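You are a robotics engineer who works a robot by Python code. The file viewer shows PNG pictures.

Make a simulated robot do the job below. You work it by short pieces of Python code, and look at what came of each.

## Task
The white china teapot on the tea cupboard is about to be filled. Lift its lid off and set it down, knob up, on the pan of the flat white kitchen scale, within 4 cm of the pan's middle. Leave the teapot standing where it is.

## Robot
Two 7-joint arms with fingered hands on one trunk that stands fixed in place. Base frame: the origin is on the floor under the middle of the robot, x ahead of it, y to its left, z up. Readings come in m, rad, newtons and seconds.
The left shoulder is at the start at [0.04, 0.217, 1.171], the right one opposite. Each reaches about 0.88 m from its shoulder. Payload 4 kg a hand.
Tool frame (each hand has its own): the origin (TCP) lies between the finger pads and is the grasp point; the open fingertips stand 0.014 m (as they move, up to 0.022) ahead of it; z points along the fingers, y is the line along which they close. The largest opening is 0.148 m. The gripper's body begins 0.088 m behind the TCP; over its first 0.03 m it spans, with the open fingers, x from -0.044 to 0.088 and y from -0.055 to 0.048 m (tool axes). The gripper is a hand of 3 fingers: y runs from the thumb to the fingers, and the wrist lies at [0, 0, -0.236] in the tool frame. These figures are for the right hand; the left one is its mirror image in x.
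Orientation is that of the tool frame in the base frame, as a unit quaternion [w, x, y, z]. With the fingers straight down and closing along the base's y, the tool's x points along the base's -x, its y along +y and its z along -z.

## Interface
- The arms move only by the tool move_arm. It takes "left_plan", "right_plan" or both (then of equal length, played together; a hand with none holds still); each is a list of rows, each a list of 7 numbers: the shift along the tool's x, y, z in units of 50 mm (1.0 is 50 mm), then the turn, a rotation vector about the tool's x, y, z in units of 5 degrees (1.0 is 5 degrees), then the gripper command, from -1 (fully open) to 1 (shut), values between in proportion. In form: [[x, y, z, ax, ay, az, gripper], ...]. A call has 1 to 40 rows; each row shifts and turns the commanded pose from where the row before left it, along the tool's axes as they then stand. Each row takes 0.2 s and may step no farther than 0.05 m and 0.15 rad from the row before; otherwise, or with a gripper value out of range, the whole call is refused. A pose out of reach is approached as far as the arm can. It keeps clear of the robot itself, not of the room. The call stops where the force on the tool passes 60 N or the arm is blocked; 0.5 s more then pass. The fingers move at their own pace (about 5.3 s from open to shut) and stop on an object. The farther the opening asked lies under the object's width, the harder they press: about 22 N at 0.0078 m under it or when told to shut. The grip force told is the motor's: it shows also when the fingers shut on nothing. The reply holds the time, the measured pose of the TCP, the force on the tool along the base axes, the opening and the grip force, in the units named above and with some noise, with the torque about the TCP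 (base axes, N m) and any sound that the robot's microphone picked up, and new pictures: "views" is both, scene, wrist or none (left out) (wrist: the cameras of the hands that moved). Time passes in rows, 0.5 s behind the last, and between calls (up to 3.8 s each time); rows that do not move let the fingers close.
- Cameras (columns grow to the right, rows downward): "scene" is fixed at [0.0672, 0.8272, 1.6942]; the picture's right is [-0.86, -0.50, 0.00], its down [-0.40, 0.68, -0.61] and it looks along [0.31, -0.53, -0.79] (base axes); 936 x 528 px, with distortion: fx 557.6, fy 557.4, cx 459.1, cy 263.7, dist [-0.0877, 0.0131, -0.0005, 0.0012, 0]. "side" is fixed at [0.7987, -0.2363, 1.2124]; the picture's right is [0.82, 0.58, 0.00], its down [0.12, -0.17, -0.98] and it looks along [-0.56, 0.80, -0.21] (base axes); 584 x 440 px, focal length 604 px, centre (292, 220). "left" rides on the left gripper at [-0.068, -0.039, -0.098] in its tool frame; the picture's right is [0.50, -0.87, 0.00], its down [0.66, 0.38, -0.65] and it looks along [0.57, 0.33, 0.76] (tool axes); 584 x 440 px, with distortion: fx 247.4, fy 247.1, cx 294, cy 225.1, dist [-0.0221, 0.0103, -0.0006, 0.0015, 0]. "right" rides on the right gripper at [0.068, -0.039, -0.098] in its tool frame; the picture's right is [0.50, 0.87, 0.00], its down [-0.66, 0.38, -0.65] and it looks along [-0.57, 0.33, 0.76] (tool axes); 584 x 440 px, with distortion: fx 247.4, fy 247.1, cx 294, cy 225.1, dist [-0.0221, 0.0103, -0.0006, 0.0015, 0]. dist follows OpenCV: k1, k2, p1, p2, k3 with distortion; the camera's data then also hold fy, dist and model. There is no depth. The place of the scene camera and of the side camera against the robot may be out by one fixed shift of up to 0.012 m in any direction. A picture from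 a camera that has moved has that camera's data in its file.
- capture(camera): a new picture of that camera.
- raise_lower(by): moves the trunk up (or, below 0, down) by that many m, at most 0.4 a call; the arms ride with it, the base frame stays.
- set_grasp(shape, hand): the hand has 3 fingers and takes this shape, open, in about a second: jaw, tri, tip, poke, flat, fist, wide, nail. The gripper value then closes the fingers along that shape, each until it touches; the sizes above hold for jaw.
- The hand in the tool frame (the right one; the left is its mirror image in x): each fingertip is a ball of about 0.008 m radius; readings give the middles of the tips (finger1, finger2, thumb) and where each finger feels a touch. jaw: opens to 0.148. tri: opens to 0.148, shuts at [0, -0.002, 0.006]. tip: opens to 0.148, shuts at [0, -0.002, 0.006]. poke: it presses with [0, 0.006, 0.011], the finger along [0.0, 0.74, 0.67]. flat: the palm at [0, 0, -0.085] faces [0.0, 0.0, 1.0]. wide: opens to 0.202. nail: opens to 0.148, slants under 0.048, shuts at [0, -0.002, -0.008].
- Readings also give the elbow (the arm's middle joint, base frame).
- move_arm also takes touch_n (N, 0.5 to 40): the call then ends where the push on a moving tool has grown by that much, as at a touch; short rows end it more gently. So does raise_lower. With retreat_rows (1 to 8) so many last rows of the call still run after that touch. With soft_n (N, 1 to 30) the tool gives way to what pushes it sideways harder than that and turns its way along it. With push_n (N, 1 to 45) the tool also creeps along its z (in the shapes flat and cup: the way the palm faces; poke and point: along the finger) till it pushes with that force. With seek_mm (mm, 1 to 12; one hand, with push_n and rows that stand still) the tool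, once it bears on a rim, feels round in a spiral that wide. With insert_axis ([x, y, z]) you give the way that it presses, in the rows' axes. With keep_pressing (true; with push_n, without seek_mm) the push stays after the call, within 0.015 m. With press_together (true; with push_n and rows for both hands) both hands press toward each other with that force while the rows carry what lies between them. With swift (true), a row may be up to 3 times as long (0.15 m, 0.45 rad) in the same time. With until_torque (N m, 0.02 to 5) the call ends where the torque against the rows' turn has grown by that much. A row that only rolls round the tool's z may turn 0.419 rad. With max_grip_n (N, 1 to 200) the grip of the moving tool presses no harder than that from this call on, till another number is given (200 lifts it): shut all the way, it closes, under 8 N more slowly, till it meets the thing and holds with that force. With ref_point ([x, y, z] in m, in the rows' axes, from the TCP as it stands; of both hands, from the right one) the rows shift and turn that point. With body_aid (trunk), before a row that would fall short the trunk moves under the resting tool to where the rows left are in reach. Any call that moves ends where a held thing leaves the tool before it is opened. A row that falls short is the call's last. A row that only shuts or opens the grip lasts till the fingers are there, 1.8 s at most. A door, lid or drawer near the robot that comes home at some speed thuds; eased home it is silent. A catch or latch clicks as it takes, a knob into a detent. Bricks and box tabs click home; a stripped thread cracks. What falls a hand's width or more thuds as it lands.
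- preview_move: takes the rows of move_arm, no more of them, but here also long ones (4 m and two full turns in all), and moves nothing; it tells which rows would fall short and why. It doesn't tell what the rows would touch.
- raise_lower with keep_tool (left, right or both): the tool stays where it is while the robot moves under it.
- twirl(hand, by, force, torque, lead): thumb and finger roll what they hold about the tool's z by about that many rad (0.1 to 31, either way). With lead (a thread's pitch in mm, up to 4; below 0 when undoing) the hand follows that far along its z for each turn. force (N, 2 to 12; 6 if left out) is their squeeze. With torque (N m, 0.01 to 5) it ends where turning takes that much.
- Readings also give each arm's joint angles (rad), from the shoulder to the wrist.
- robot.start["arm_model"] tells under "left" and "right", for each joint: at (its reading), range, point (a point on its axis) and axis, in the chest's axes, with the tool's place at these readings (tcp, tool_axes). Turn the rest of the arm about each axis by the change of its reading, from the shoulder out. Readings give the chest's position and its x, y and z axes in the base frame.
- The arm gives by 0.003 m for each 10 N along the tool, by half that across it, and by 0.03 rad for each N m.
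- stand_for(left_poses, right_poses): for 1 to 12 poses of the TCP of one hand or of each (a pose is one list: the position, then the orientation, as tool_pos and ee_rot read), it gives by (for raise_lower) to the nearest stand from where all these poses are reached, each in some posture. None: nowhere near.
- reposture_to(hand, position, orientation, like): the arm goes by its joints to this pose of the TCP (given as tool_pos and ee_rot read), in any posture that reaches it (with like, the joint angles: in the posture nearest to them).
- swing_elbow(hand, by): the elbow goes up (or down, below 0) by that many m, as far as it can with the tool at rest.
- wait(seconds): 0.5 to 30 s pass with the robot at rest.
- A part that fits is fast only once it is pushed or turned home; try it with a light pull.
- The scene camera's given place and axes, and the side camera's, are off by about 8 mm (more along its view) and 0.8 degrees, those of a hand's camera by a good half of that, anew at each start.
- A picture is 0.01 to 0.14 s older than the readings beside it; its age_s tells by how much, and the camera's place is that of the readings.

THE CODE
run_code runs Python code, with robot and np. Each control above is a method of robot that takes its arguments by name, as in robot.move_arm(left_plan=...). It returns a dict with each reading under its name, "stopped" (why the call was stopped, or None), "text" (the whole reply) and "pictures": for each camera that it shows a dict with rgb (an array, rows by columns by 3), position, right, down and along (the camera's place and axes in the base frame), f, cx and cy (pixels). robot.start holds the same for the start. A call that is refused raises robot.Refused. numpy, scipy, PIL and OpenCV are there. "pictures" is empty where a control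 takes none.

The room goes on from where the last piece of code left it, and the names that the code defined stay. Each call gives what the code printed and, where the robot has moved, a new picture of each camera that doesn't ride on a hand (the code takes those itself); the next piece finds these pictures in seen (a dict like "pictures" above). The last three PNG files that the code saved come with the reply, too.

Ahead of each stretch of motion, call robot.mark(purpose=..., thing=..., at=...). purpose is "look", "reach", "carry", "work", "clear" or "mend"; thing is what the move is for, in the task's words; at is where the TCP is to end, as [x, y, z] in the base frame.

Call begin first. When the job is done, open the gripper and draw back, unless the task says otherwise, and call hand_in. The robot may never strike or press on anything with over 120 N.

Request:
begin()

```text
The code runs in /workdir/runs/start0.
time_s: 0.0
left_tool_pos: [0.0483, 0.5043, 1.1621]
left_ee_rot: [-0.001, 0.0, 1.0, 0.0]
left_force: [0.6, -0.2, -0.6]
left_moment: [0.0, 0.02, 0.03]
left_grip_width: 0.1479
left_gripper_force: 0.0
left_shape: jaw
left_fingertips: [[-0.0709, 0.0412, 0.006], [0.071, 0.041, 0.0061], [-0.0003, -0.0818, 0.0056]]
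left_joint angles: [2.142, 0.449, 0.813, 2.154, 0.215, 2.019, 1.213]
left_elbow: [0.3006, 0.3962, 1.3605]
right_tool_pos: [0.3779, 0.061, 1.1672]
right_ee_rot: [-0.001, 0.0, 1.0, -0.001]
right_force: [-0.3, -0.1, 0.2]
right_moment: [-0.01, -0.01, 0.0]
right_grip_width: 0.1479
right_gripper_force: 0.0
right_shape: jaw
right_fingertips: [[0.0712, 0.0411, 0.0061], [-0.0711, 0.0411, 0.0066], [-0.0003, -0.0822, 0.0059]]
right_joint angles: [2.021, 0.068, -1.358, 1.616, -1.885, 2.211, 2.433]
right_elbow: [0.366, -0.2151, 1.3405]
trunk travel left (down, up): [-0.341, 0.164]
chest position: [0.0038, 0.0018, 1.169]
chest axes: [[1.0, 0.0004, -0.0035], [-0.0004, 1.0, -0.0018], [0.0035, 0.0019, 1.0]]
at 0 s; pictures: scene, side
```

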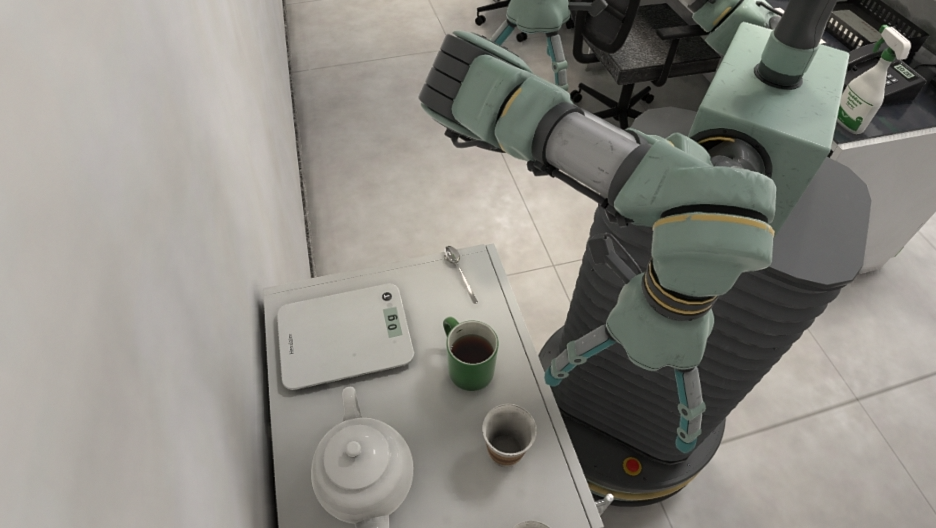

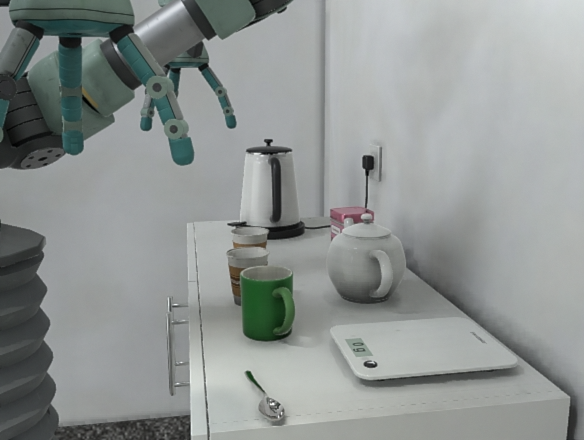

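```python
import numpy as np, cv2
from PIL import Image
print(robot.start.keys())
for k,v in robot.start['pictures'].items():
    print(k,{a:b for a,b in v.items() if a!='rgb'})
print(robot.start['arm_model'])
P={}
for c in ['scene','side','left','right']:
    r=robot.capture(camera=c)
    P[c]=r['pictures'][c]
    print(c,{a:b for a,b in P[c].items() if a!='rgb'})
def crop(p,box,s,name):
    im=Image.fromarray(p['rgb']).crop(box)
    im=im.resize((im.width*s,im.height*s),Image.BICUBIC); im.save(name)
crop(P['scene'],(260,260,560,528),4,'a.png')
crop(P['side'],(300,190,540,400),5,'b.png')
Image.fromarray(np.hstack([P['left']['rgb'],P['right']['rgb']])).save('c.png')
```

```text
dict_keys(['stopped', 'text', 'time_s', 'left_tool_pos', 'left_ee_rot', 'left_force', 'left_moment', 'left_grip_width', 'left_gripper_force', 'left_shape', 'left_fingertips', 'left_joint angles', 'left_elbow', 'right_tool_pos', 'right_ee_rot', 'right_force', 'right_moment', 'right_grip_width', 'right_gripper_force', 'right_shape', 'right_fingertips', 'right_joint angles', 'right_elbow', 'trunk travel left (down, up)', 'chest position', 'chest axes', 'pictures', 'arm_model'])
scene {'position': array([0.0672, 0.8272, 1.6942]), 'right': array([-0.8636, -0.5041,  0.    ]), 'down': array([-0.399 ,  0.6835, -0.6112]), 'along': array([ 0.3081, -0.5279, -0.7914]), 'f': 557.6, 'cx': 459.1, 'cy': 263.7, 'fy': 557.4, 'dist': array([-0.0877,  0.0131, -0.0005,  0.0012,  0.    ]), 'model': 'radial', 'age_s': 0.037}
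right {'position': array([0.3092, 0.0217, 1.2641]), 'right': array([-0.5005,  0.8658,  0.0009]), 'down': array([0.6577, 0.3795, 0.6507]), 'along': array([ 0.5631,  0.3262, -0.7593]), 'f': 247.4, 'cx': 294.0, 'cy': 225.1, 'fy': 247.1, 'dist': array([-0.0221,  0.0103, -0.0006,  0.0015,  0.    ]), 'model': 'radial', 'age_s': 0.024}
left {'position': array([0.1146, 0.4639, 1.2606]), 'right': array([-0.4982, -0.8671,  0.0022]), 'down': array([-0.6545,  0.3778,  0.6549]), 'along': array([-0.5687,  0.3247, -0.7558]), 'f': 247.4, 'cx': 294.0, 'cy': 225.1, 'fy': 247.1, 'dist': array([-0.0221,  0.0103, -0.0006,  0.0015,  0.    ]), 'model': 'radial', 'age_s': 0.014}
side {'position': array([ 0.7987, -0.2363,  1.2124]), 'right': array([0.8167, 0.5771, 0.    ]), 'down': array([ 0.1222, -0.1729, -0.9773]), 'along': array([-0.564 ,  0.7981, -0.2118]), 'f': 604.4, 'cx': 292.0, 'cy': 220.0, 'age_s': 0.079}
{'left': {'at': [2.14204, 0.4489, 0.81263, 2.15374, 0.21555, 2.01847, 1.21265], 'range': [[-1.15192, 2.96706], [-0.40143, 2.56563], [-2.56563, 2.56563], [0.03491, 2.51327], [-2.86234, 2.86234], [-2.86234, 2.86234], [-3.00197, 3.00197]], 'point': [[0.0359, 0.1442, 0.0012], [0.0359, 0.2144, 0.0013], [0.1187, 0.2618, 0.0551], [0.2929, 0.3922, 0.1928], [0.2169, 0.4412, 0.218], [0.0376, 0.4992, 0.2312], [0.038, 0.4993, 0.1762]], 'axis': [[0.0, -1.0, -0.0018], [-0.5437, -0.0016, 0.8393], [-0.7562, -0.433, -0.4906], [-0.1443, -0.6209, 0.7705], [0.9491, -0.3071, -0.0697], [0.3008, -0.8124, 0.4995], [-0.006, -0.003, 1.0]], 'slides': [False, False, False, False, False, False, False], 'tcp': [0.039, 0.4999, -0.0045], 'tool_axes': [[-1.0, -0.0003, -0.006], [-0.0003, 1.0, 0.003], [0.006, 0.003, -1.0]]}, 'right': {'at': [2.02127, 0.06737, -1.35839, 1.61583, -1.88565, 2.21046, 2.43264], 'range': [[-1.15192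, 2.96706], [-0.40143, 2.56563], [-2.56563, 2.56563], [0.03491, 2.51327], [-2.86234, 2.86234], [-2.86234, 2.86234], [-3.00197, 3.00197]], 'point': [[0.0359, -0.1486, 0.0007], [0.0359, -0.2187, 0.0005], [0.1341, -0.2262, 0.0485], [0.3624, -0.2143, 0.1669], [0.3827, -0.1282, 0.1982], [0.3688, 0.0564, 0.236], [0.369, 0.0565, 0.181]], 'axis': [[0.0, -1.0, -0.0018], [0.4385, 0.0017, -0.8987], [0.8967, -0.0681, 0.4374], [-0.4414, -0.212, 0.8719], [-0.0737, 0.977, 0.2002], [-0.6549, 0.5653, -0.5016], [0.0049, 0.0032, -1.0]], 'slides': [False, False, False, False, False, False, False], 'tcp': [0.3699, 0.0571, 0.0003], 'tool_axes': [[-1.0, 0.0, -0.0049], [-0.0001, 1.0, 0.0032], [0.0049, 0.0032, -1.0]]}}
scene {'position': array([0.0672, 0.8272, 1.6942]), 'right': array([-0.8636, -0.5041,  0.    ]), 'down': array([-0.399 ,  0.6835, -0.6112]), 'along': array([ 0.3081, -0.5279, -0.7914]), 'f': 557.6, 'cx': 459.1, 'cy': 263.7, 'fy': 557.4, 'dist': array([-0.0877,  0.0131, -0.0005,  0.0012,  0.    ]), 'model': 'radial', 'age_s': 0.037}
side {'position': array([ 0.7987, -0.2363,  1.2124]), 'right': array([0.8167, 0.5771, 0.    ]), 'down': array([ 0.1222, -0.1729, -0.9773]), 'along': array([-0.564 ,  0.7981, -0.2118]), 'f': 604.4, 'cx': 292.0, 'cy': 220.0, 'age_s': 0.079}
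left {'position': array([0.1146, 0.4639, 1.2606]), 'right': array([-0.4982, -0.8671,  0.0022]), 'down': array([-0.6545,  0.3778,  0.6549]), 'along': array([-0.5687,  0.3247, -0.7558]), 'f': 247.4, 'cx': 294.0, 'cy': 225.1, 'fy': 247.1, 'dist': array([-0.0221,  0.0103, -0.0006,  0.0015,  0.    ]), 'model': 'radial', 'age_s': 0.014}
right {'position': array([0.3092, 0.0217, 1.2641]), 'right': array([-0.5005,  0.8658,  0.0009]), 'down': array([0.6577, 0.3795, 0.6507]), 'along': array([ 0.5631,  0.3262, -0.7593]), 'f': 247.4, 'cx': 294.0, 'cy': 225.1, 'fy': 247.1, 'dist': array([-0.0221,  0.0103, -0.0006,  0.0015,  0.    ]), 'model': 'radial', 'age_s': 0.024}
at 0 s; pictures: a.png, b.png, c.png
```

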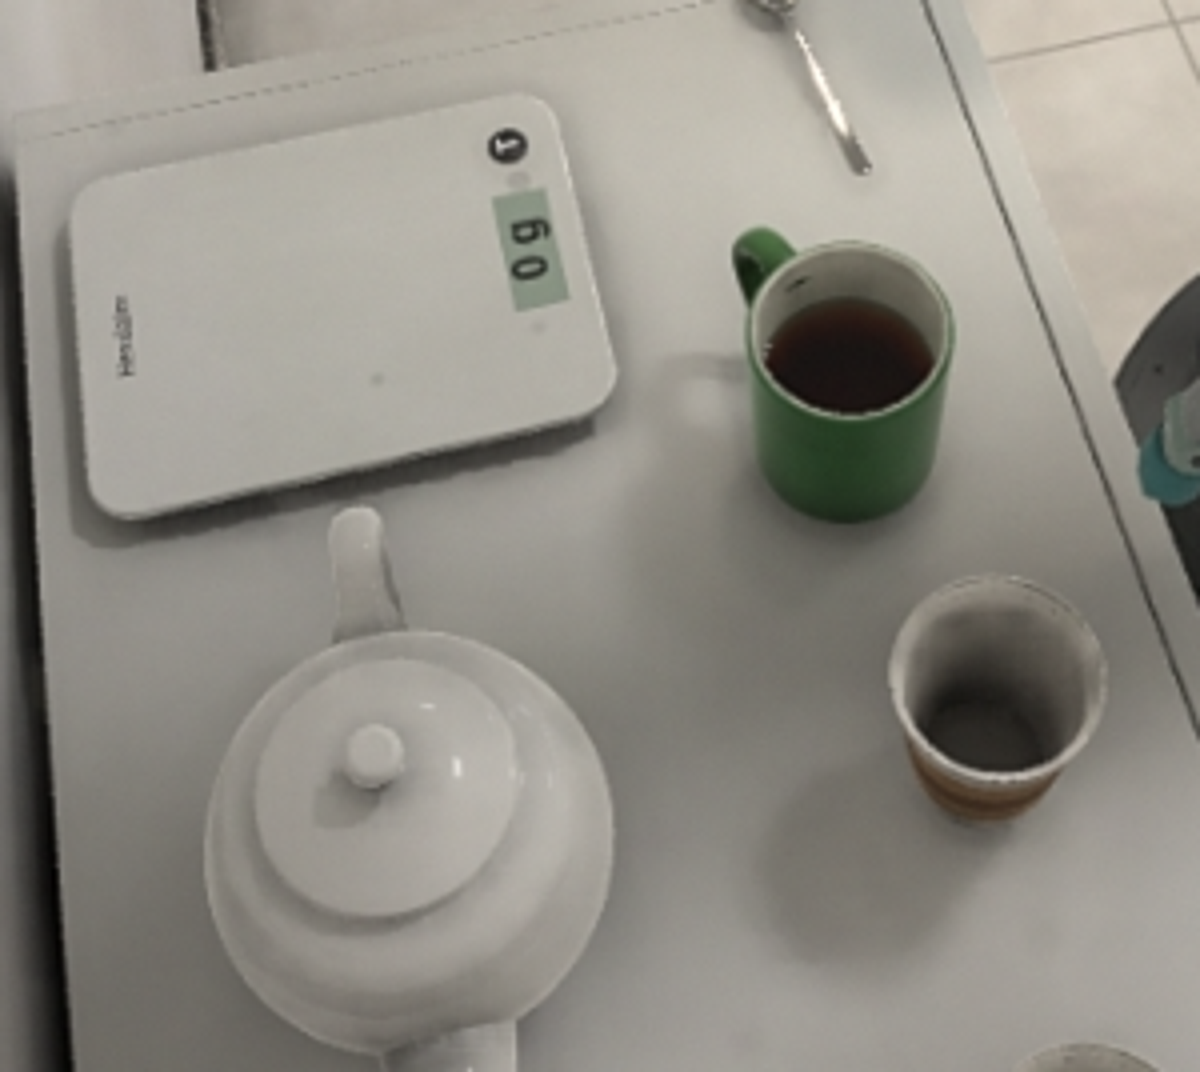

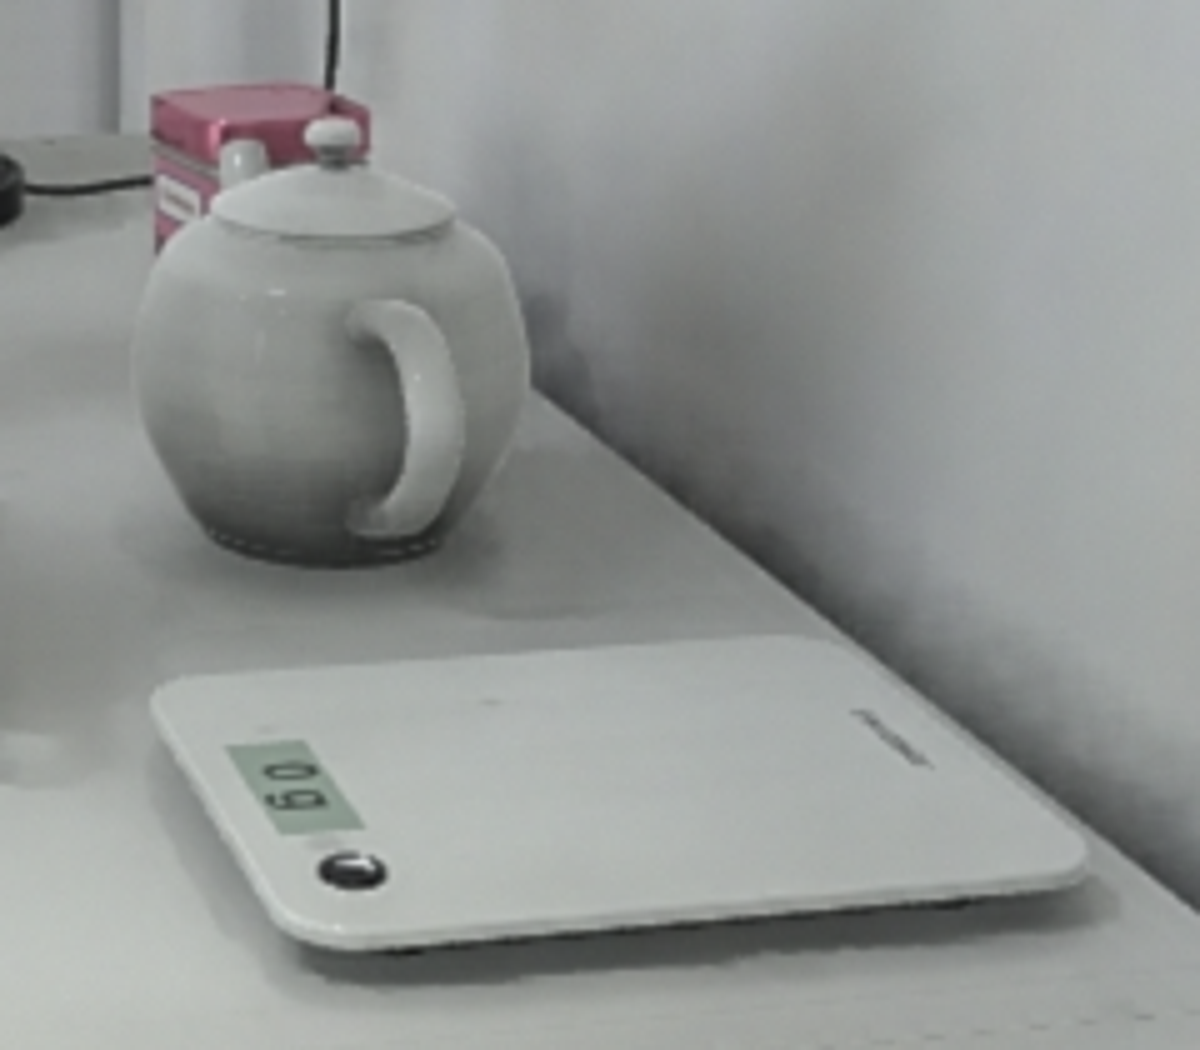

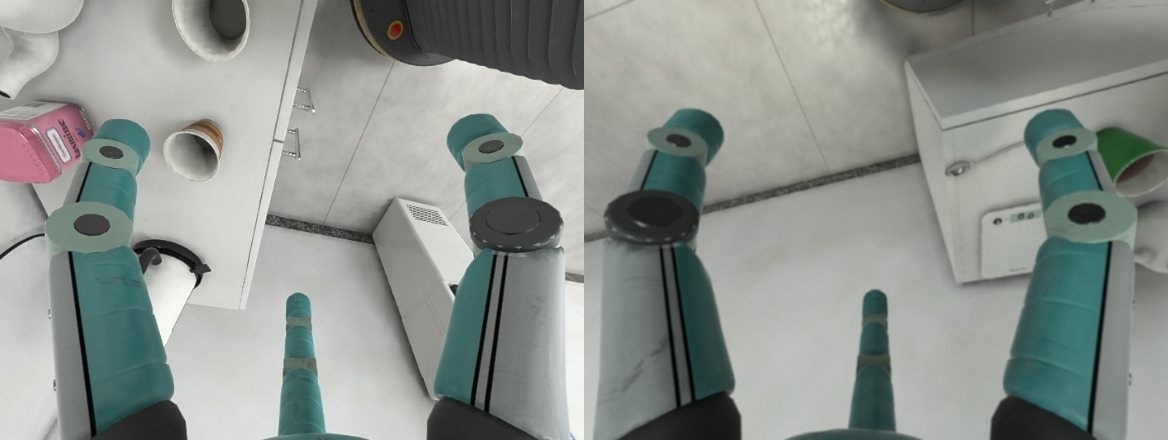

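```python
def ray(p,u,v):
    K=np.array([[p['f'],0,p['cx']],[0,p.get('fy',p['f']),p['cy']],[0,0,1]])
    d=np.array(p.get('dist',np.zeros(5)),float)
    x,y=cv2.undistortPoints(np.array([[[u,v]]],float),K,d)[0,0]
    r=x*np.array(p['right'])+y*np.array(p['down'])+np.array(p['along'])
    return np.array(p['position']),r/np.linalg.norm(r)
def proj(p,X):
    X=np.atleast_2d(X)-p['position']
    c=np.stack([X@p['right'],X@p['down'],X@p['along']],1)
    K=np.array([[p['f'],0,p['cx']],[0,p.get('fy',p['f']),p['cy']],[0,0,1]])
    d=np.array(p.get('dist',np.zeros(5)),float)
    return cv2.projectPoints(c,np.zeros(3),np.zeros(3),K,d)[0][:,0]
def tri(rs):
    A=np.zeros((3,3));b=np.zeros(3)
    for o,d in rs:
        M=np.eye(3)-np.outer(d,d);A+=M;b+=M@o
    X=np.linalg.solve(A,b)
    return X,[float(np.linalg.norm(np.cross(X-o,d))) for o,d in rs]
def onz(p,u,v,z):
    o,d=ray(p,u,v);return o+d*(z-o[2])/d[2]
sc=lambda x,y:(260+(x+.5)/4-.5,260+(y+.5)/4-.5)
sd=lambda x,y:(300+(x+.5)/5-.5,190+(y+.5)/5-.5)
pairs={'knob':((374,755),(333,133)),'lidrim c':((386,787),(333,212)),'button':((508,146),(352,869)),'disp1':((492,196),(364,828)),'disp2':((544,188),(279,834)),'disp3':((570,301),(225,745)),'disp4':((515,311),(305,740)),'spot':((377,379),(490,702)),'logo':((124,336),(892,738))}
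for k,(a,b) in pairs.items():
    X,e=tri([ray(P['scene'],*sc(*a)),ray(P['side'],*sd(*b))]);print(k,X.round(4),np.round(e,4))
crop(P['scene'],(310,400,420,510),9,'a.png')
crop(P['side'],(330,200,410,260),14,'b.png')
```

```text
knob [0.3063 0.686  0.9944] [0. 0.]
lidrim c [0.3064 0.687  0.9657] [0.0001 0.0001]
button [0.4651 0.4064 0.8689] [0.0015 0.0015]
disp1 [0.4558 0.4315 0.8683] [0.001 0.001]
disp2 [0.4386 0.4161 0.8678] [0.0011 0.0011]
disp3 [0.3969 0.4585 0.8676] [0.0015 0.0015]
disp4 [0.4141 0.4744 0.8678] [0.0012 0.0012]
spot [0.4451 0.5305 0.8676] [0.0007 0.0007]
logo [0.5506 0.5697 0.8686] [0.001 0.001]
at 0 s; pictures: a.png, b.png
```

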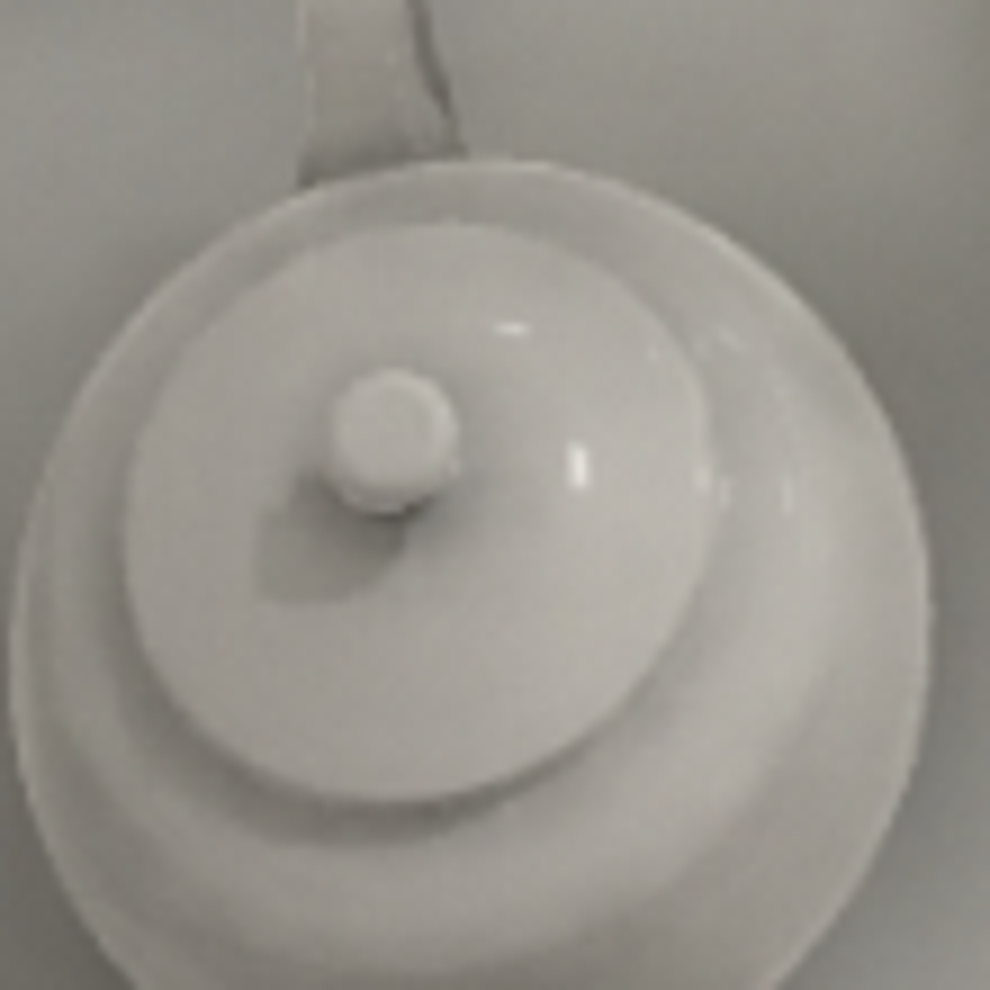

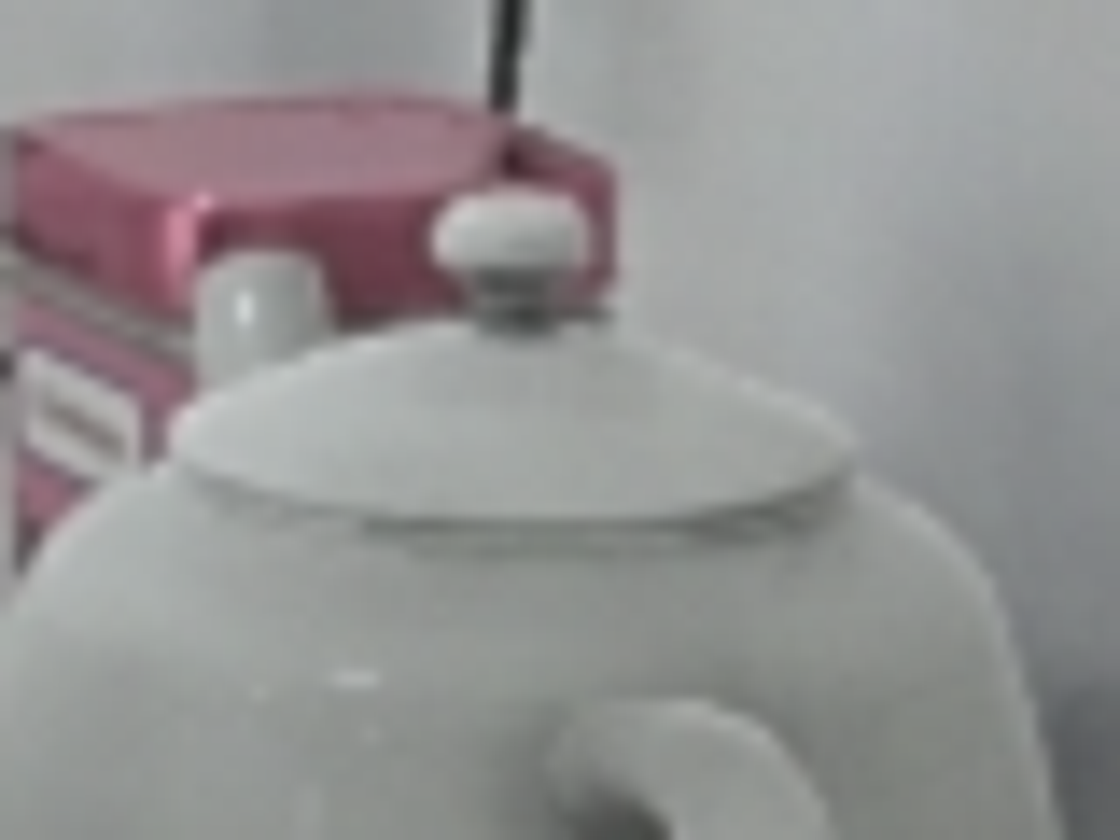

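```python
from scipy.spatial.transform import Rotation as Rot
def Rq(q): return Rot.from_quat([q[1],q[2],q[3],q[0]]).as_matrix()
zs=0.868
for nm,cam,f,pts in [('scene','scene',sc,[(62,185),(545,85),(625,405),(95,527)]),('side','side',sd,[(135,682),(815,630),(1115,868),(300,945)])]:
    C=np.array([onz(P[cam],*f(*p),zs) for p in pts]);print(nm,C.round(3),C.mean(0), [np.linalg.norm(C[i]-C[i-1]).round(3) for i in range(4)])
# table corners
for a,b in [((263,289),(570,398))]:
    print(tri([ray(P['scene'],*a),ray(P['side'],*b)]))
for p in [(263,289),(277,527),(494,244),(603,527)]: print(p,onz(P['scene'],*p,0.85))
for p in [(570,398),(406,266),(187,223),(191,439)]: print(p,onz(P['side'],*p,0.85))
S=robot.start
ims=[]
for cam in ['scene','side']:
    im=P[cam]['rgb'].copy(); s=3
    im=cv2.resize(im,None,fx=s,fy=s,interpolation=cv2.INTER_CUBIC)
    for h in ['left','right']:
        T=np.array(S[h+'_fingertips'])@Rq(S[h+'_ee_rot']).T+S[h+'_tool_pos']
        for X,uv in zip(T,proj(P[cam],T)):
            d=(X-P[cam]['position'])@P[cam]['along']
            cv2.circle(im,(int((uv[0]+.5)*s),int((uv[1]+.5)*s)),int(0.008*P[cam]['f']/d*s),(255,0,0),1)
            print(cam,h,uv.round(1))
    ims.append(im)
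Image.fromarray(ims[0]).crop((1400,0,2400,1500)).save('a.png')
Image.fromarray(ims[1]).crop((0,0,900,600)).save('b.png')
im=cv2.resize(np.hstack([P['left']['rgb'][:300,:300],P['right']['rgb'][:300,284:]]),None,fx=3,fy=3,interpolation=cv2.INTER_CUBIC);Image.fromarray(im).save('c.png')
```

```text
scene [[0.625 0.524 0.868]
 [0.469 0.369 0.868]
 [0.348 0.488 0.868]
 [0.502 0.643 0.868]] [0.48604933 0.50605316 0.868     ] [np.float64(0.171), np.float64(0.22), np.float64(0.169), np.float64(0.219)]
side [[0.353 0.483 0.868]
 [0.503 0.641 0.868]
 [0.625 0.523 0.868]
 [0.475 0.365 0.868]] [0.4890648  0.50311446 0.868     ] [np.float64(0.17), np.float64(0.218), np.float64(0.17), np.float64(0.218)]
(array([0.68623905, 0.50019686, 0.84781961]), [0.0018941015586894962, 0.0018941015586895404])
(263, 289) [0.68246909 0.50071459 0.85      ]
(277, 527) [0.38099516 0.80803377 0.85      ]
(494, 244) [0.36126068 0.18717134 0.85      ]
(603, 527) [-0.02104021  0.57122882  0.85      ]
(570, 398) [0.68818462 0.49820484 0.85      ]
(406, 266) [0.29133625 0.8955369  0.85      ]
(187, 223) [-0.38104032  0.92957172  0.85      ]
(191, 439) [0.37848618 0.17290849 0.85      ]
scene left [550.3 372.3]
scene left [678.5 435.2]
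scene left [650.9 315.4]
scene right [558.9  96.9]
scene right [480.6  71.4]
scene right [549.8  48.4]
side left [230.5 123.3]
side left [171.1 120.7]
side left [145.8 125. ]
side right [ 68.4 145.8]
side right [177.9 156.3]
side right [-23.9 164.1]
at 0 s; pictures: a.png, b.png, c.png
```

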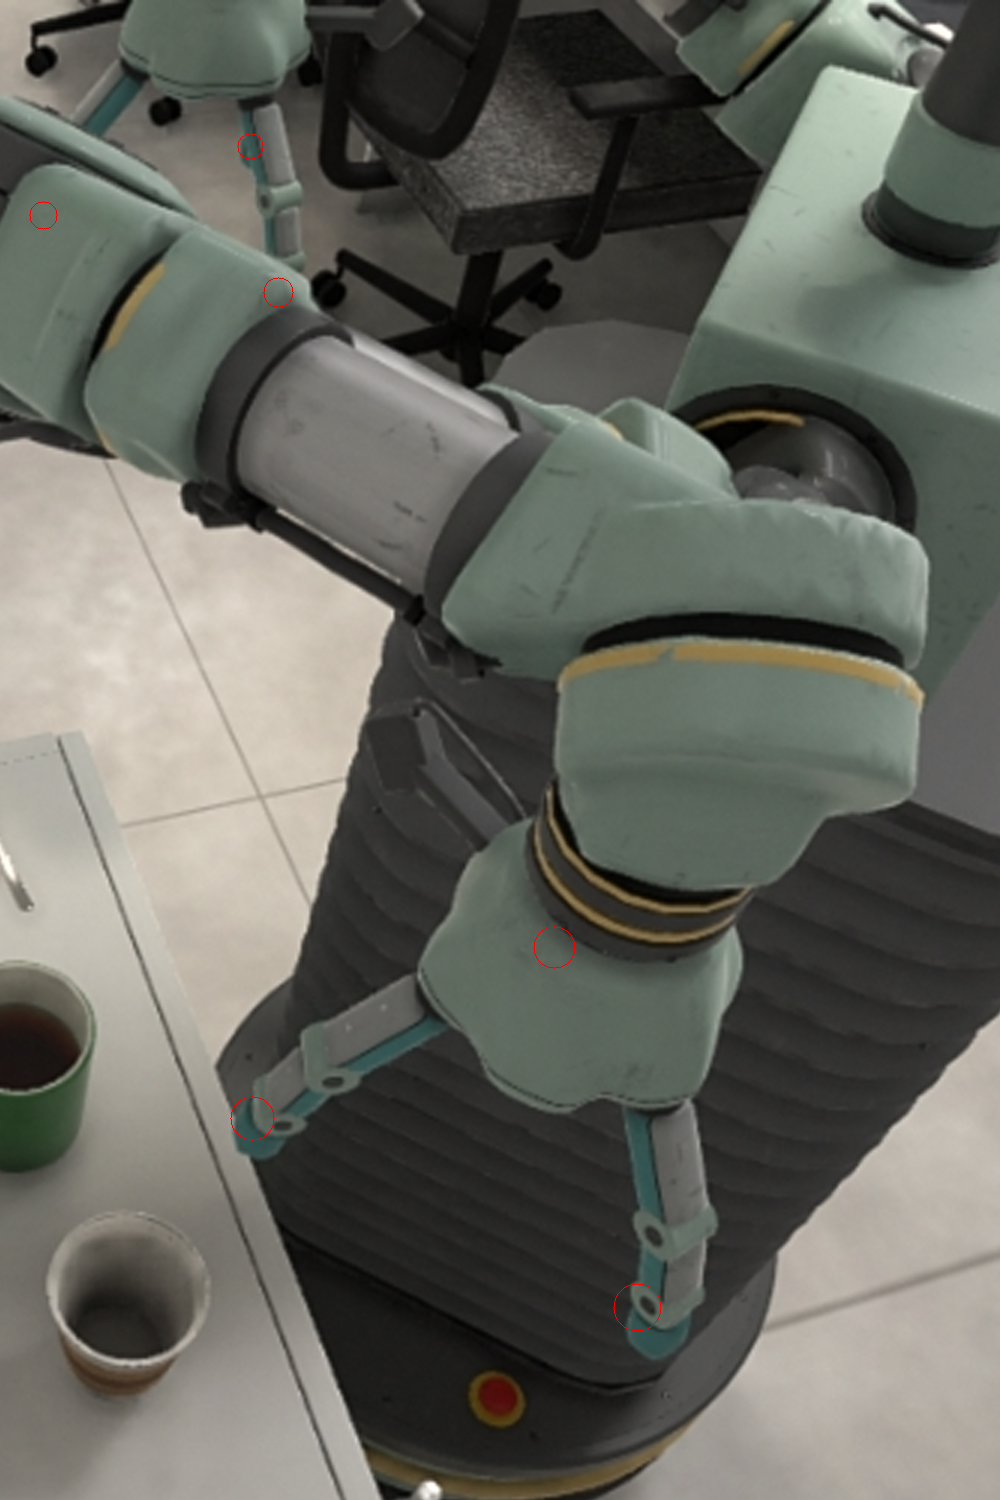

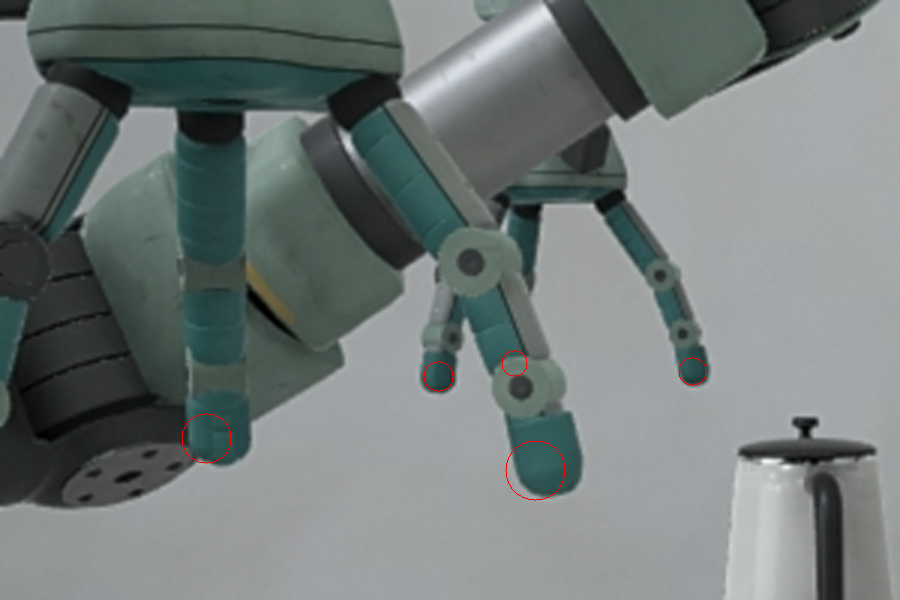

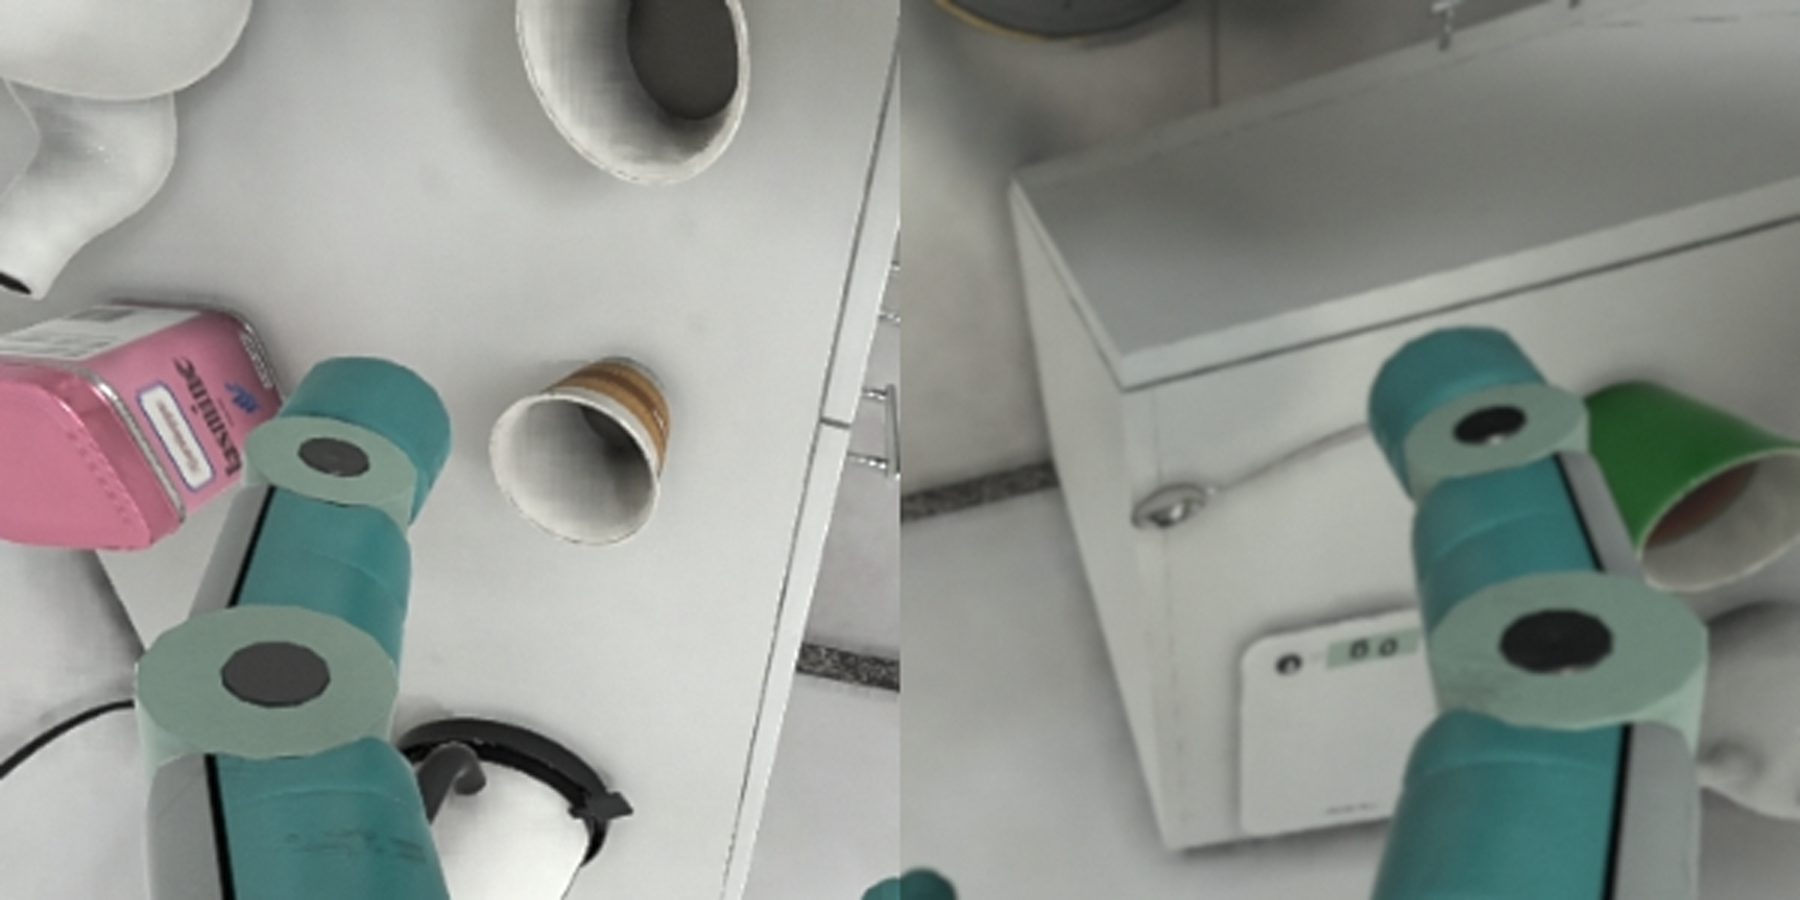

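```python
G=lambda w: float(np.clip(1-2*w/0.148,-1,1))
Rd=np.diag([-1.,1,-1])
cmd_p=np.array(S['left_tool_pos']); cmd_R=Rq(S['left_ee_rot'])
def rows_for(pts,gs,Rs=None):
    p=cmd_p.copy();R=cmd_R.copy();rows=[]
    for i,q in enumerate(pts):
        Rn=R if Rs is None else Rs[i]
        d=R.T@(np.array(q)-p)/0.05
        rv=np.degrees(Rot.from_matrix(R.T@Rn).as_rotvec())/5
        rows.append([*map(float,d),*map(float,rv),gs[i] if hasattr(gs,'__len__') else gs]);p=np.array(q);R=Rn
    return rows,p,R
way=[(0.306,0.686,1.06),(0.306,0.686,1.0),(0.306,0.686,1.06),(0.487,0.505,1.03),(0.487,0.505,0.91),(0.45,0.47,1.08)]
rows,_,_=rows_for(way,G(0.06))
print(robot.preview_move(left_plan=rows)['text'])
print(robot.stand_for(left_poses=[[*w,0,0,1,0] for w in way])['text'])
```

```text
every row is in reach
left fingertips at the last pose, as now bent (base frame): [[0.519, 0.51, 1.076], [0.377, 0.51, 1.077], [0.448, 0.387, 1.076]]
by: 0.1
at 0 s; pictures: scene, side
```

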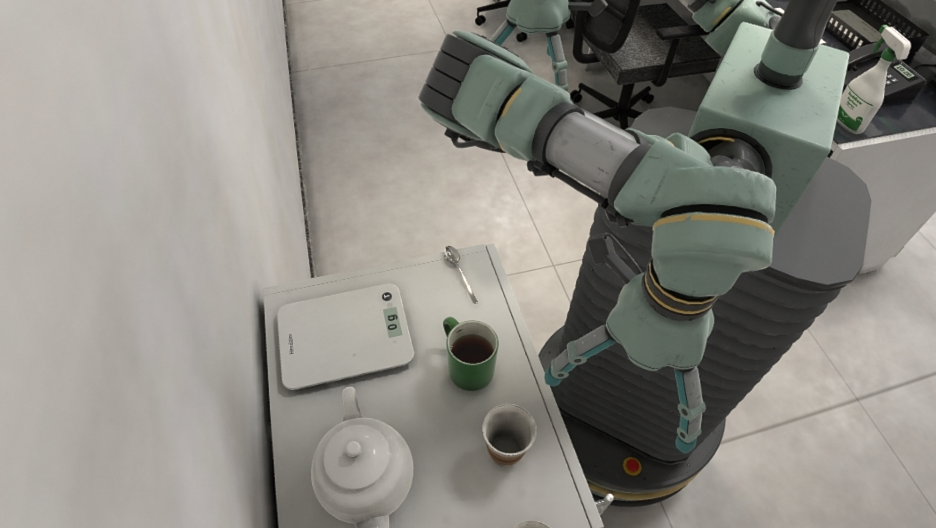

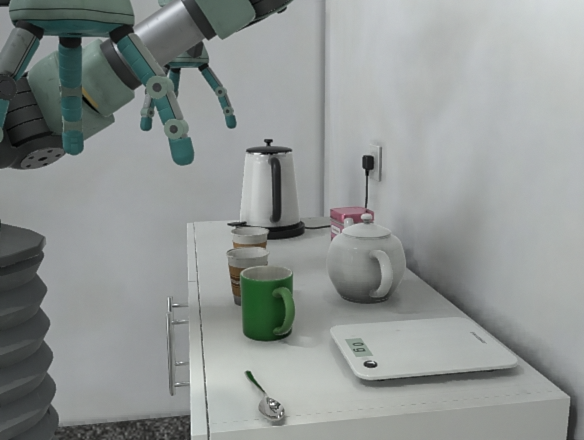

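```python
from math import comb
def bez(ctrl,n):
    ctrl=np.array(ctrl,float);m=len(ctrl)-1
    u=np.linspace(0,1,400)
    C=sum(comb(m,k)*(u**k*(1-u)**(m-k))[:,None]*ctrl[k] for k in range(m+1))
    L=np.r_[0,np.cumsum(np.linalg.norm(np.diff(C,axis=0),axis=1))];L/=L[-1]
    t=np.arange(1,n+1)/n; s=0.5-0.5*np.cos(np.pi*t)
    return np.stack([np.interp(s,L,C[:,j]) for j in range(3)],1),s
def go(pts,gs,Rs=None,**kw):
    global cmd_p,cmd_R,last
    rows,p,R=rows_for(pts,gs,Rs)
    last=robot.move_arm(left_plan=rows,**kw)
    cmd_p,cmd_R=p,R
    if last['stopped']: cmd_p=np.array(last['left_tool_pos'])
    print('\n'.join(l for l in last['text'].split('\n') if not l.startswith('right')))
    return last
tgt=np.array([0.306,0.686,1.05])
pts,s=bez([cmd_p,[0.22,0.625,1.16],[0.306,0.686,1.12],tgt],17)
dr=Rot.from_matrix(cmd_R.T@Rd).as_rotvec()
Rs=[cmd_R@Rot.from_rotvec(dr*x).as_matrix() for x in s]
robot.mark(purpose='reach',thing="the teapot's lid",at=tgt.tolist())
r=go(pts,G(0.052),Rs,views='both')
P1={c:robot.capture(camera=c)['pictures'][c] for c in ['scene','side','left']}
r1=r
def over(p,r,box,s,name,extra=()):
    im=cv2.resize(p['rgb'][box[1]:box[3],box[0]:box[2]],None,fx=s,fy=s,interpolation=cv2.INTER_CUBIC)
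    T=np.array(r['left_fingertips'])@Rq(r['left_ee_rot']).T+r['left_tool_pos']
    for X,rad,col in [(t,0.008,(255,0,0)) for t in T]+[(np.array(e),rr,(0,0,255)) for e,rr in extra]:
        uv=proj(p,X)[0];d=(X-p['position'])@p['along']
        cv2.circle(im,(int((uv[0]+.5-box[0])*s),int((uv[1]+.5-box[1])*s)),int(rad*p['f']/d*s),col,1)
    Image.fromarray(im).save(name)
K0=np.array([0.3063,0.686,0.9944])
over(P1['left'],r,(0,0,584,440),2,'a.png',[(K0,0.0097)])
over(P1['side'],r,(310,130,430,260),8,'b.png',[(K0,0.0097)])
over(P1['scene'],r,(230,300,470,528),4,'c.png',[(K0,0.0097)])
```

```text
time_s: 4.7
left_tool_pos: [0.3039, 0.685, 1.0516]
left_ee_rot: [-0.001, 0.0, 1.0, -0.001]
left_force: [0.4, -0.1, 0.6]
left_moment: [0.0, 0.0, -0.02]
left_grip_width: 0.0511
left_gripper_force: 0.1
left_shape: jaw
left_fingertips: [[-0.0293, 0.0172, 0.0048], [0.0286, 0.0172, 0.0069], [-0.0001, -0.0342, 0.0055]]
left_joint angles: [1.639, 0.517, 1.208, 1.325, 0.649, 2.45, 1.92]
left_elbow: [0.3432, 0.4212, 1.1989]
left joints allow a turn about the tool's z of: [6.283, -1.396]
trunk travel left (down, up): [-0.341, 0.164]
chest position: [0.0044, 0.003, 1.1693]
chest axes: [[1.0, 0.0, -0.0042], [0.0, 1.0, -0.0023], [0.0042, 0.0023, 1.0]]
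at 5 s; pictures: scene, side, a.png, b.png, c.png
```

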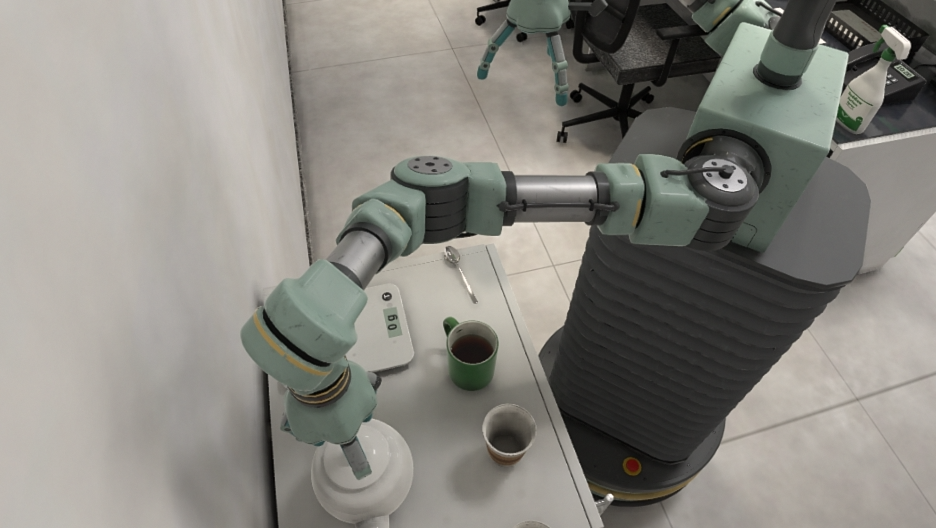

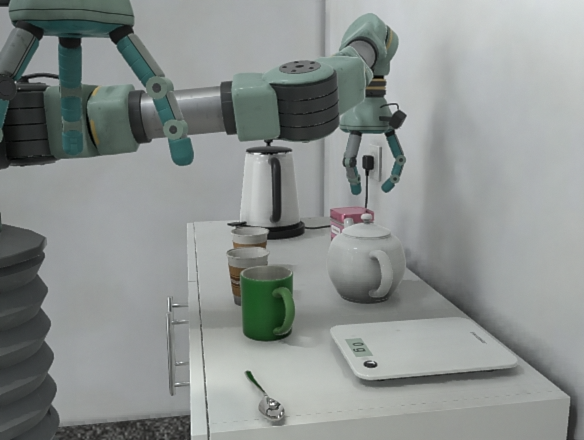

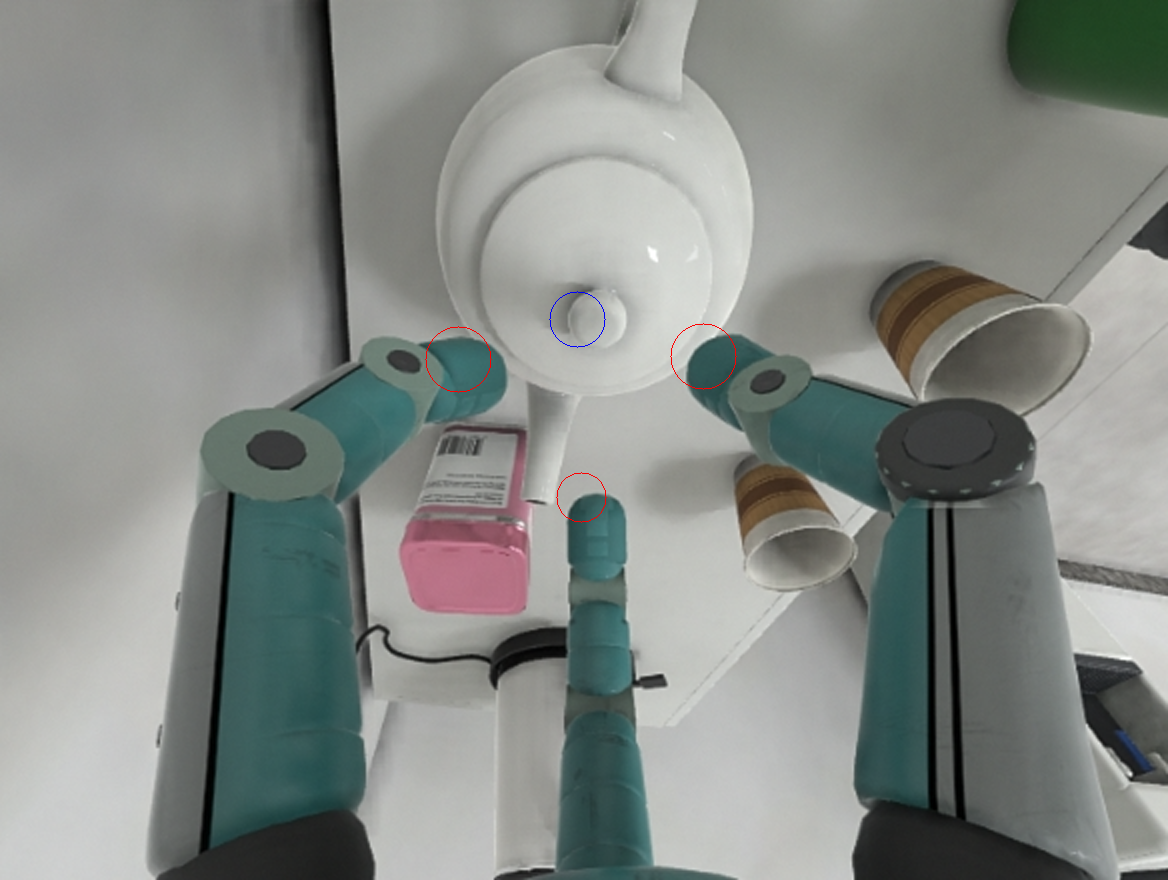

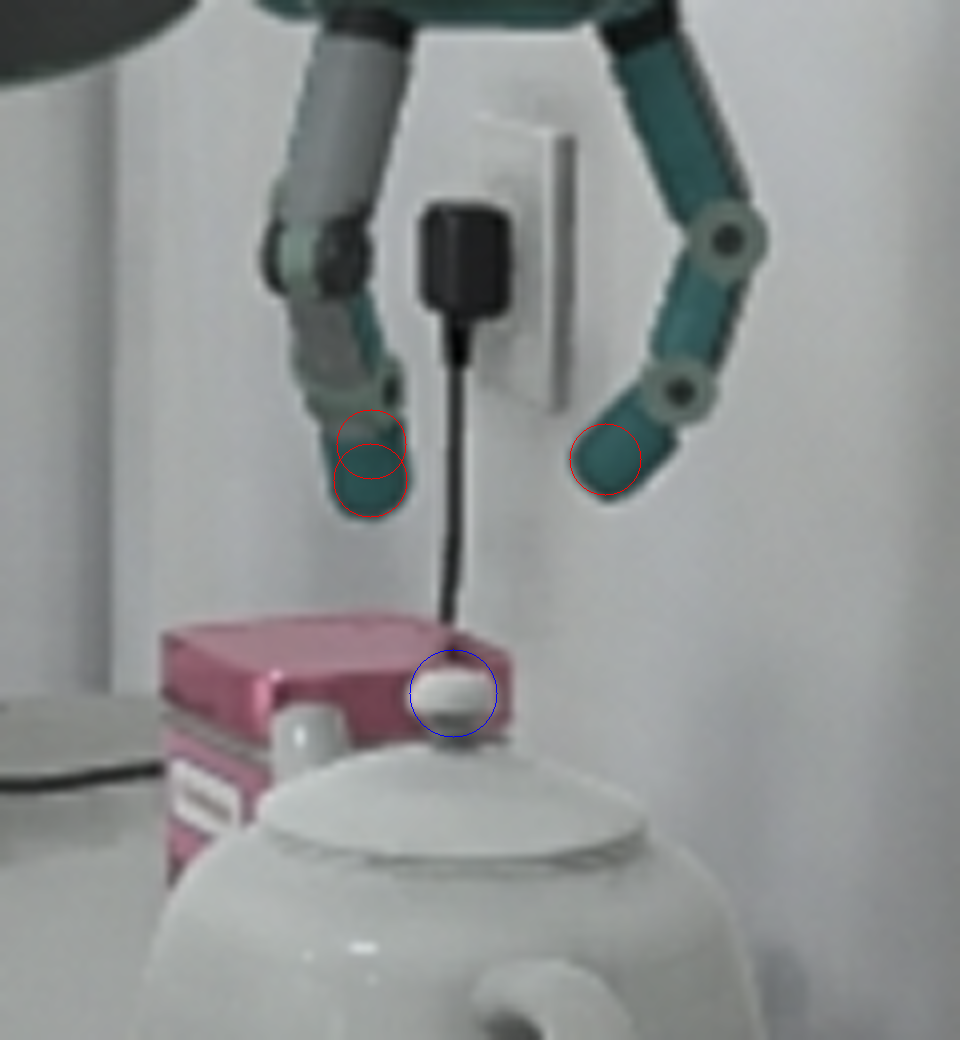

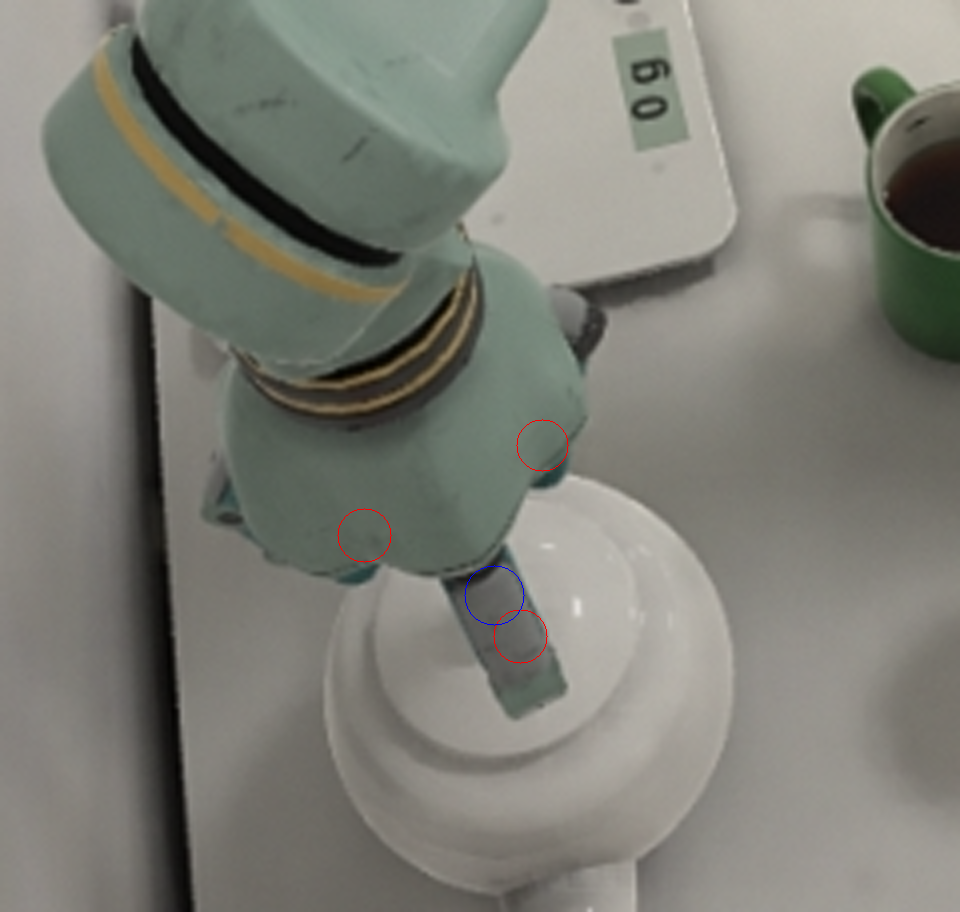

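```python
over(P1['left'],r1,(190,120,410,300),6,'a.png',[(K0,0.0097)])
over(P['left'],S,(0,80,584,360),3,'b.png')
over(P1['scene'],r1,(290,395,400,490),10,'c.png')
print({a:b for a,b in P1['left'].items() if a!='rgb'})
print(robot.capture(camera='left')['text'])
```

```text
{'position': array([0.3705, 0.6446, 1.1513]), 'right': array([-0.5   , -0.866 ,  0.0019]), 'down': array([-0.654 ,  0.379 ,  0.6546]), 'along': array([-0.5676,  0.3261, -0.7559]), 'f': 247.4, 'cx': 294.0, 'cy': 225.1, 'fy': 247.1, 'dist': array([-0.0221,  0.0103, -0.0006,  0.0015,  0.    ]), 'model': 'radial', 'age_s': 0.039}
taken
at 5 s; pictures: a.png, b.png, c.png
```

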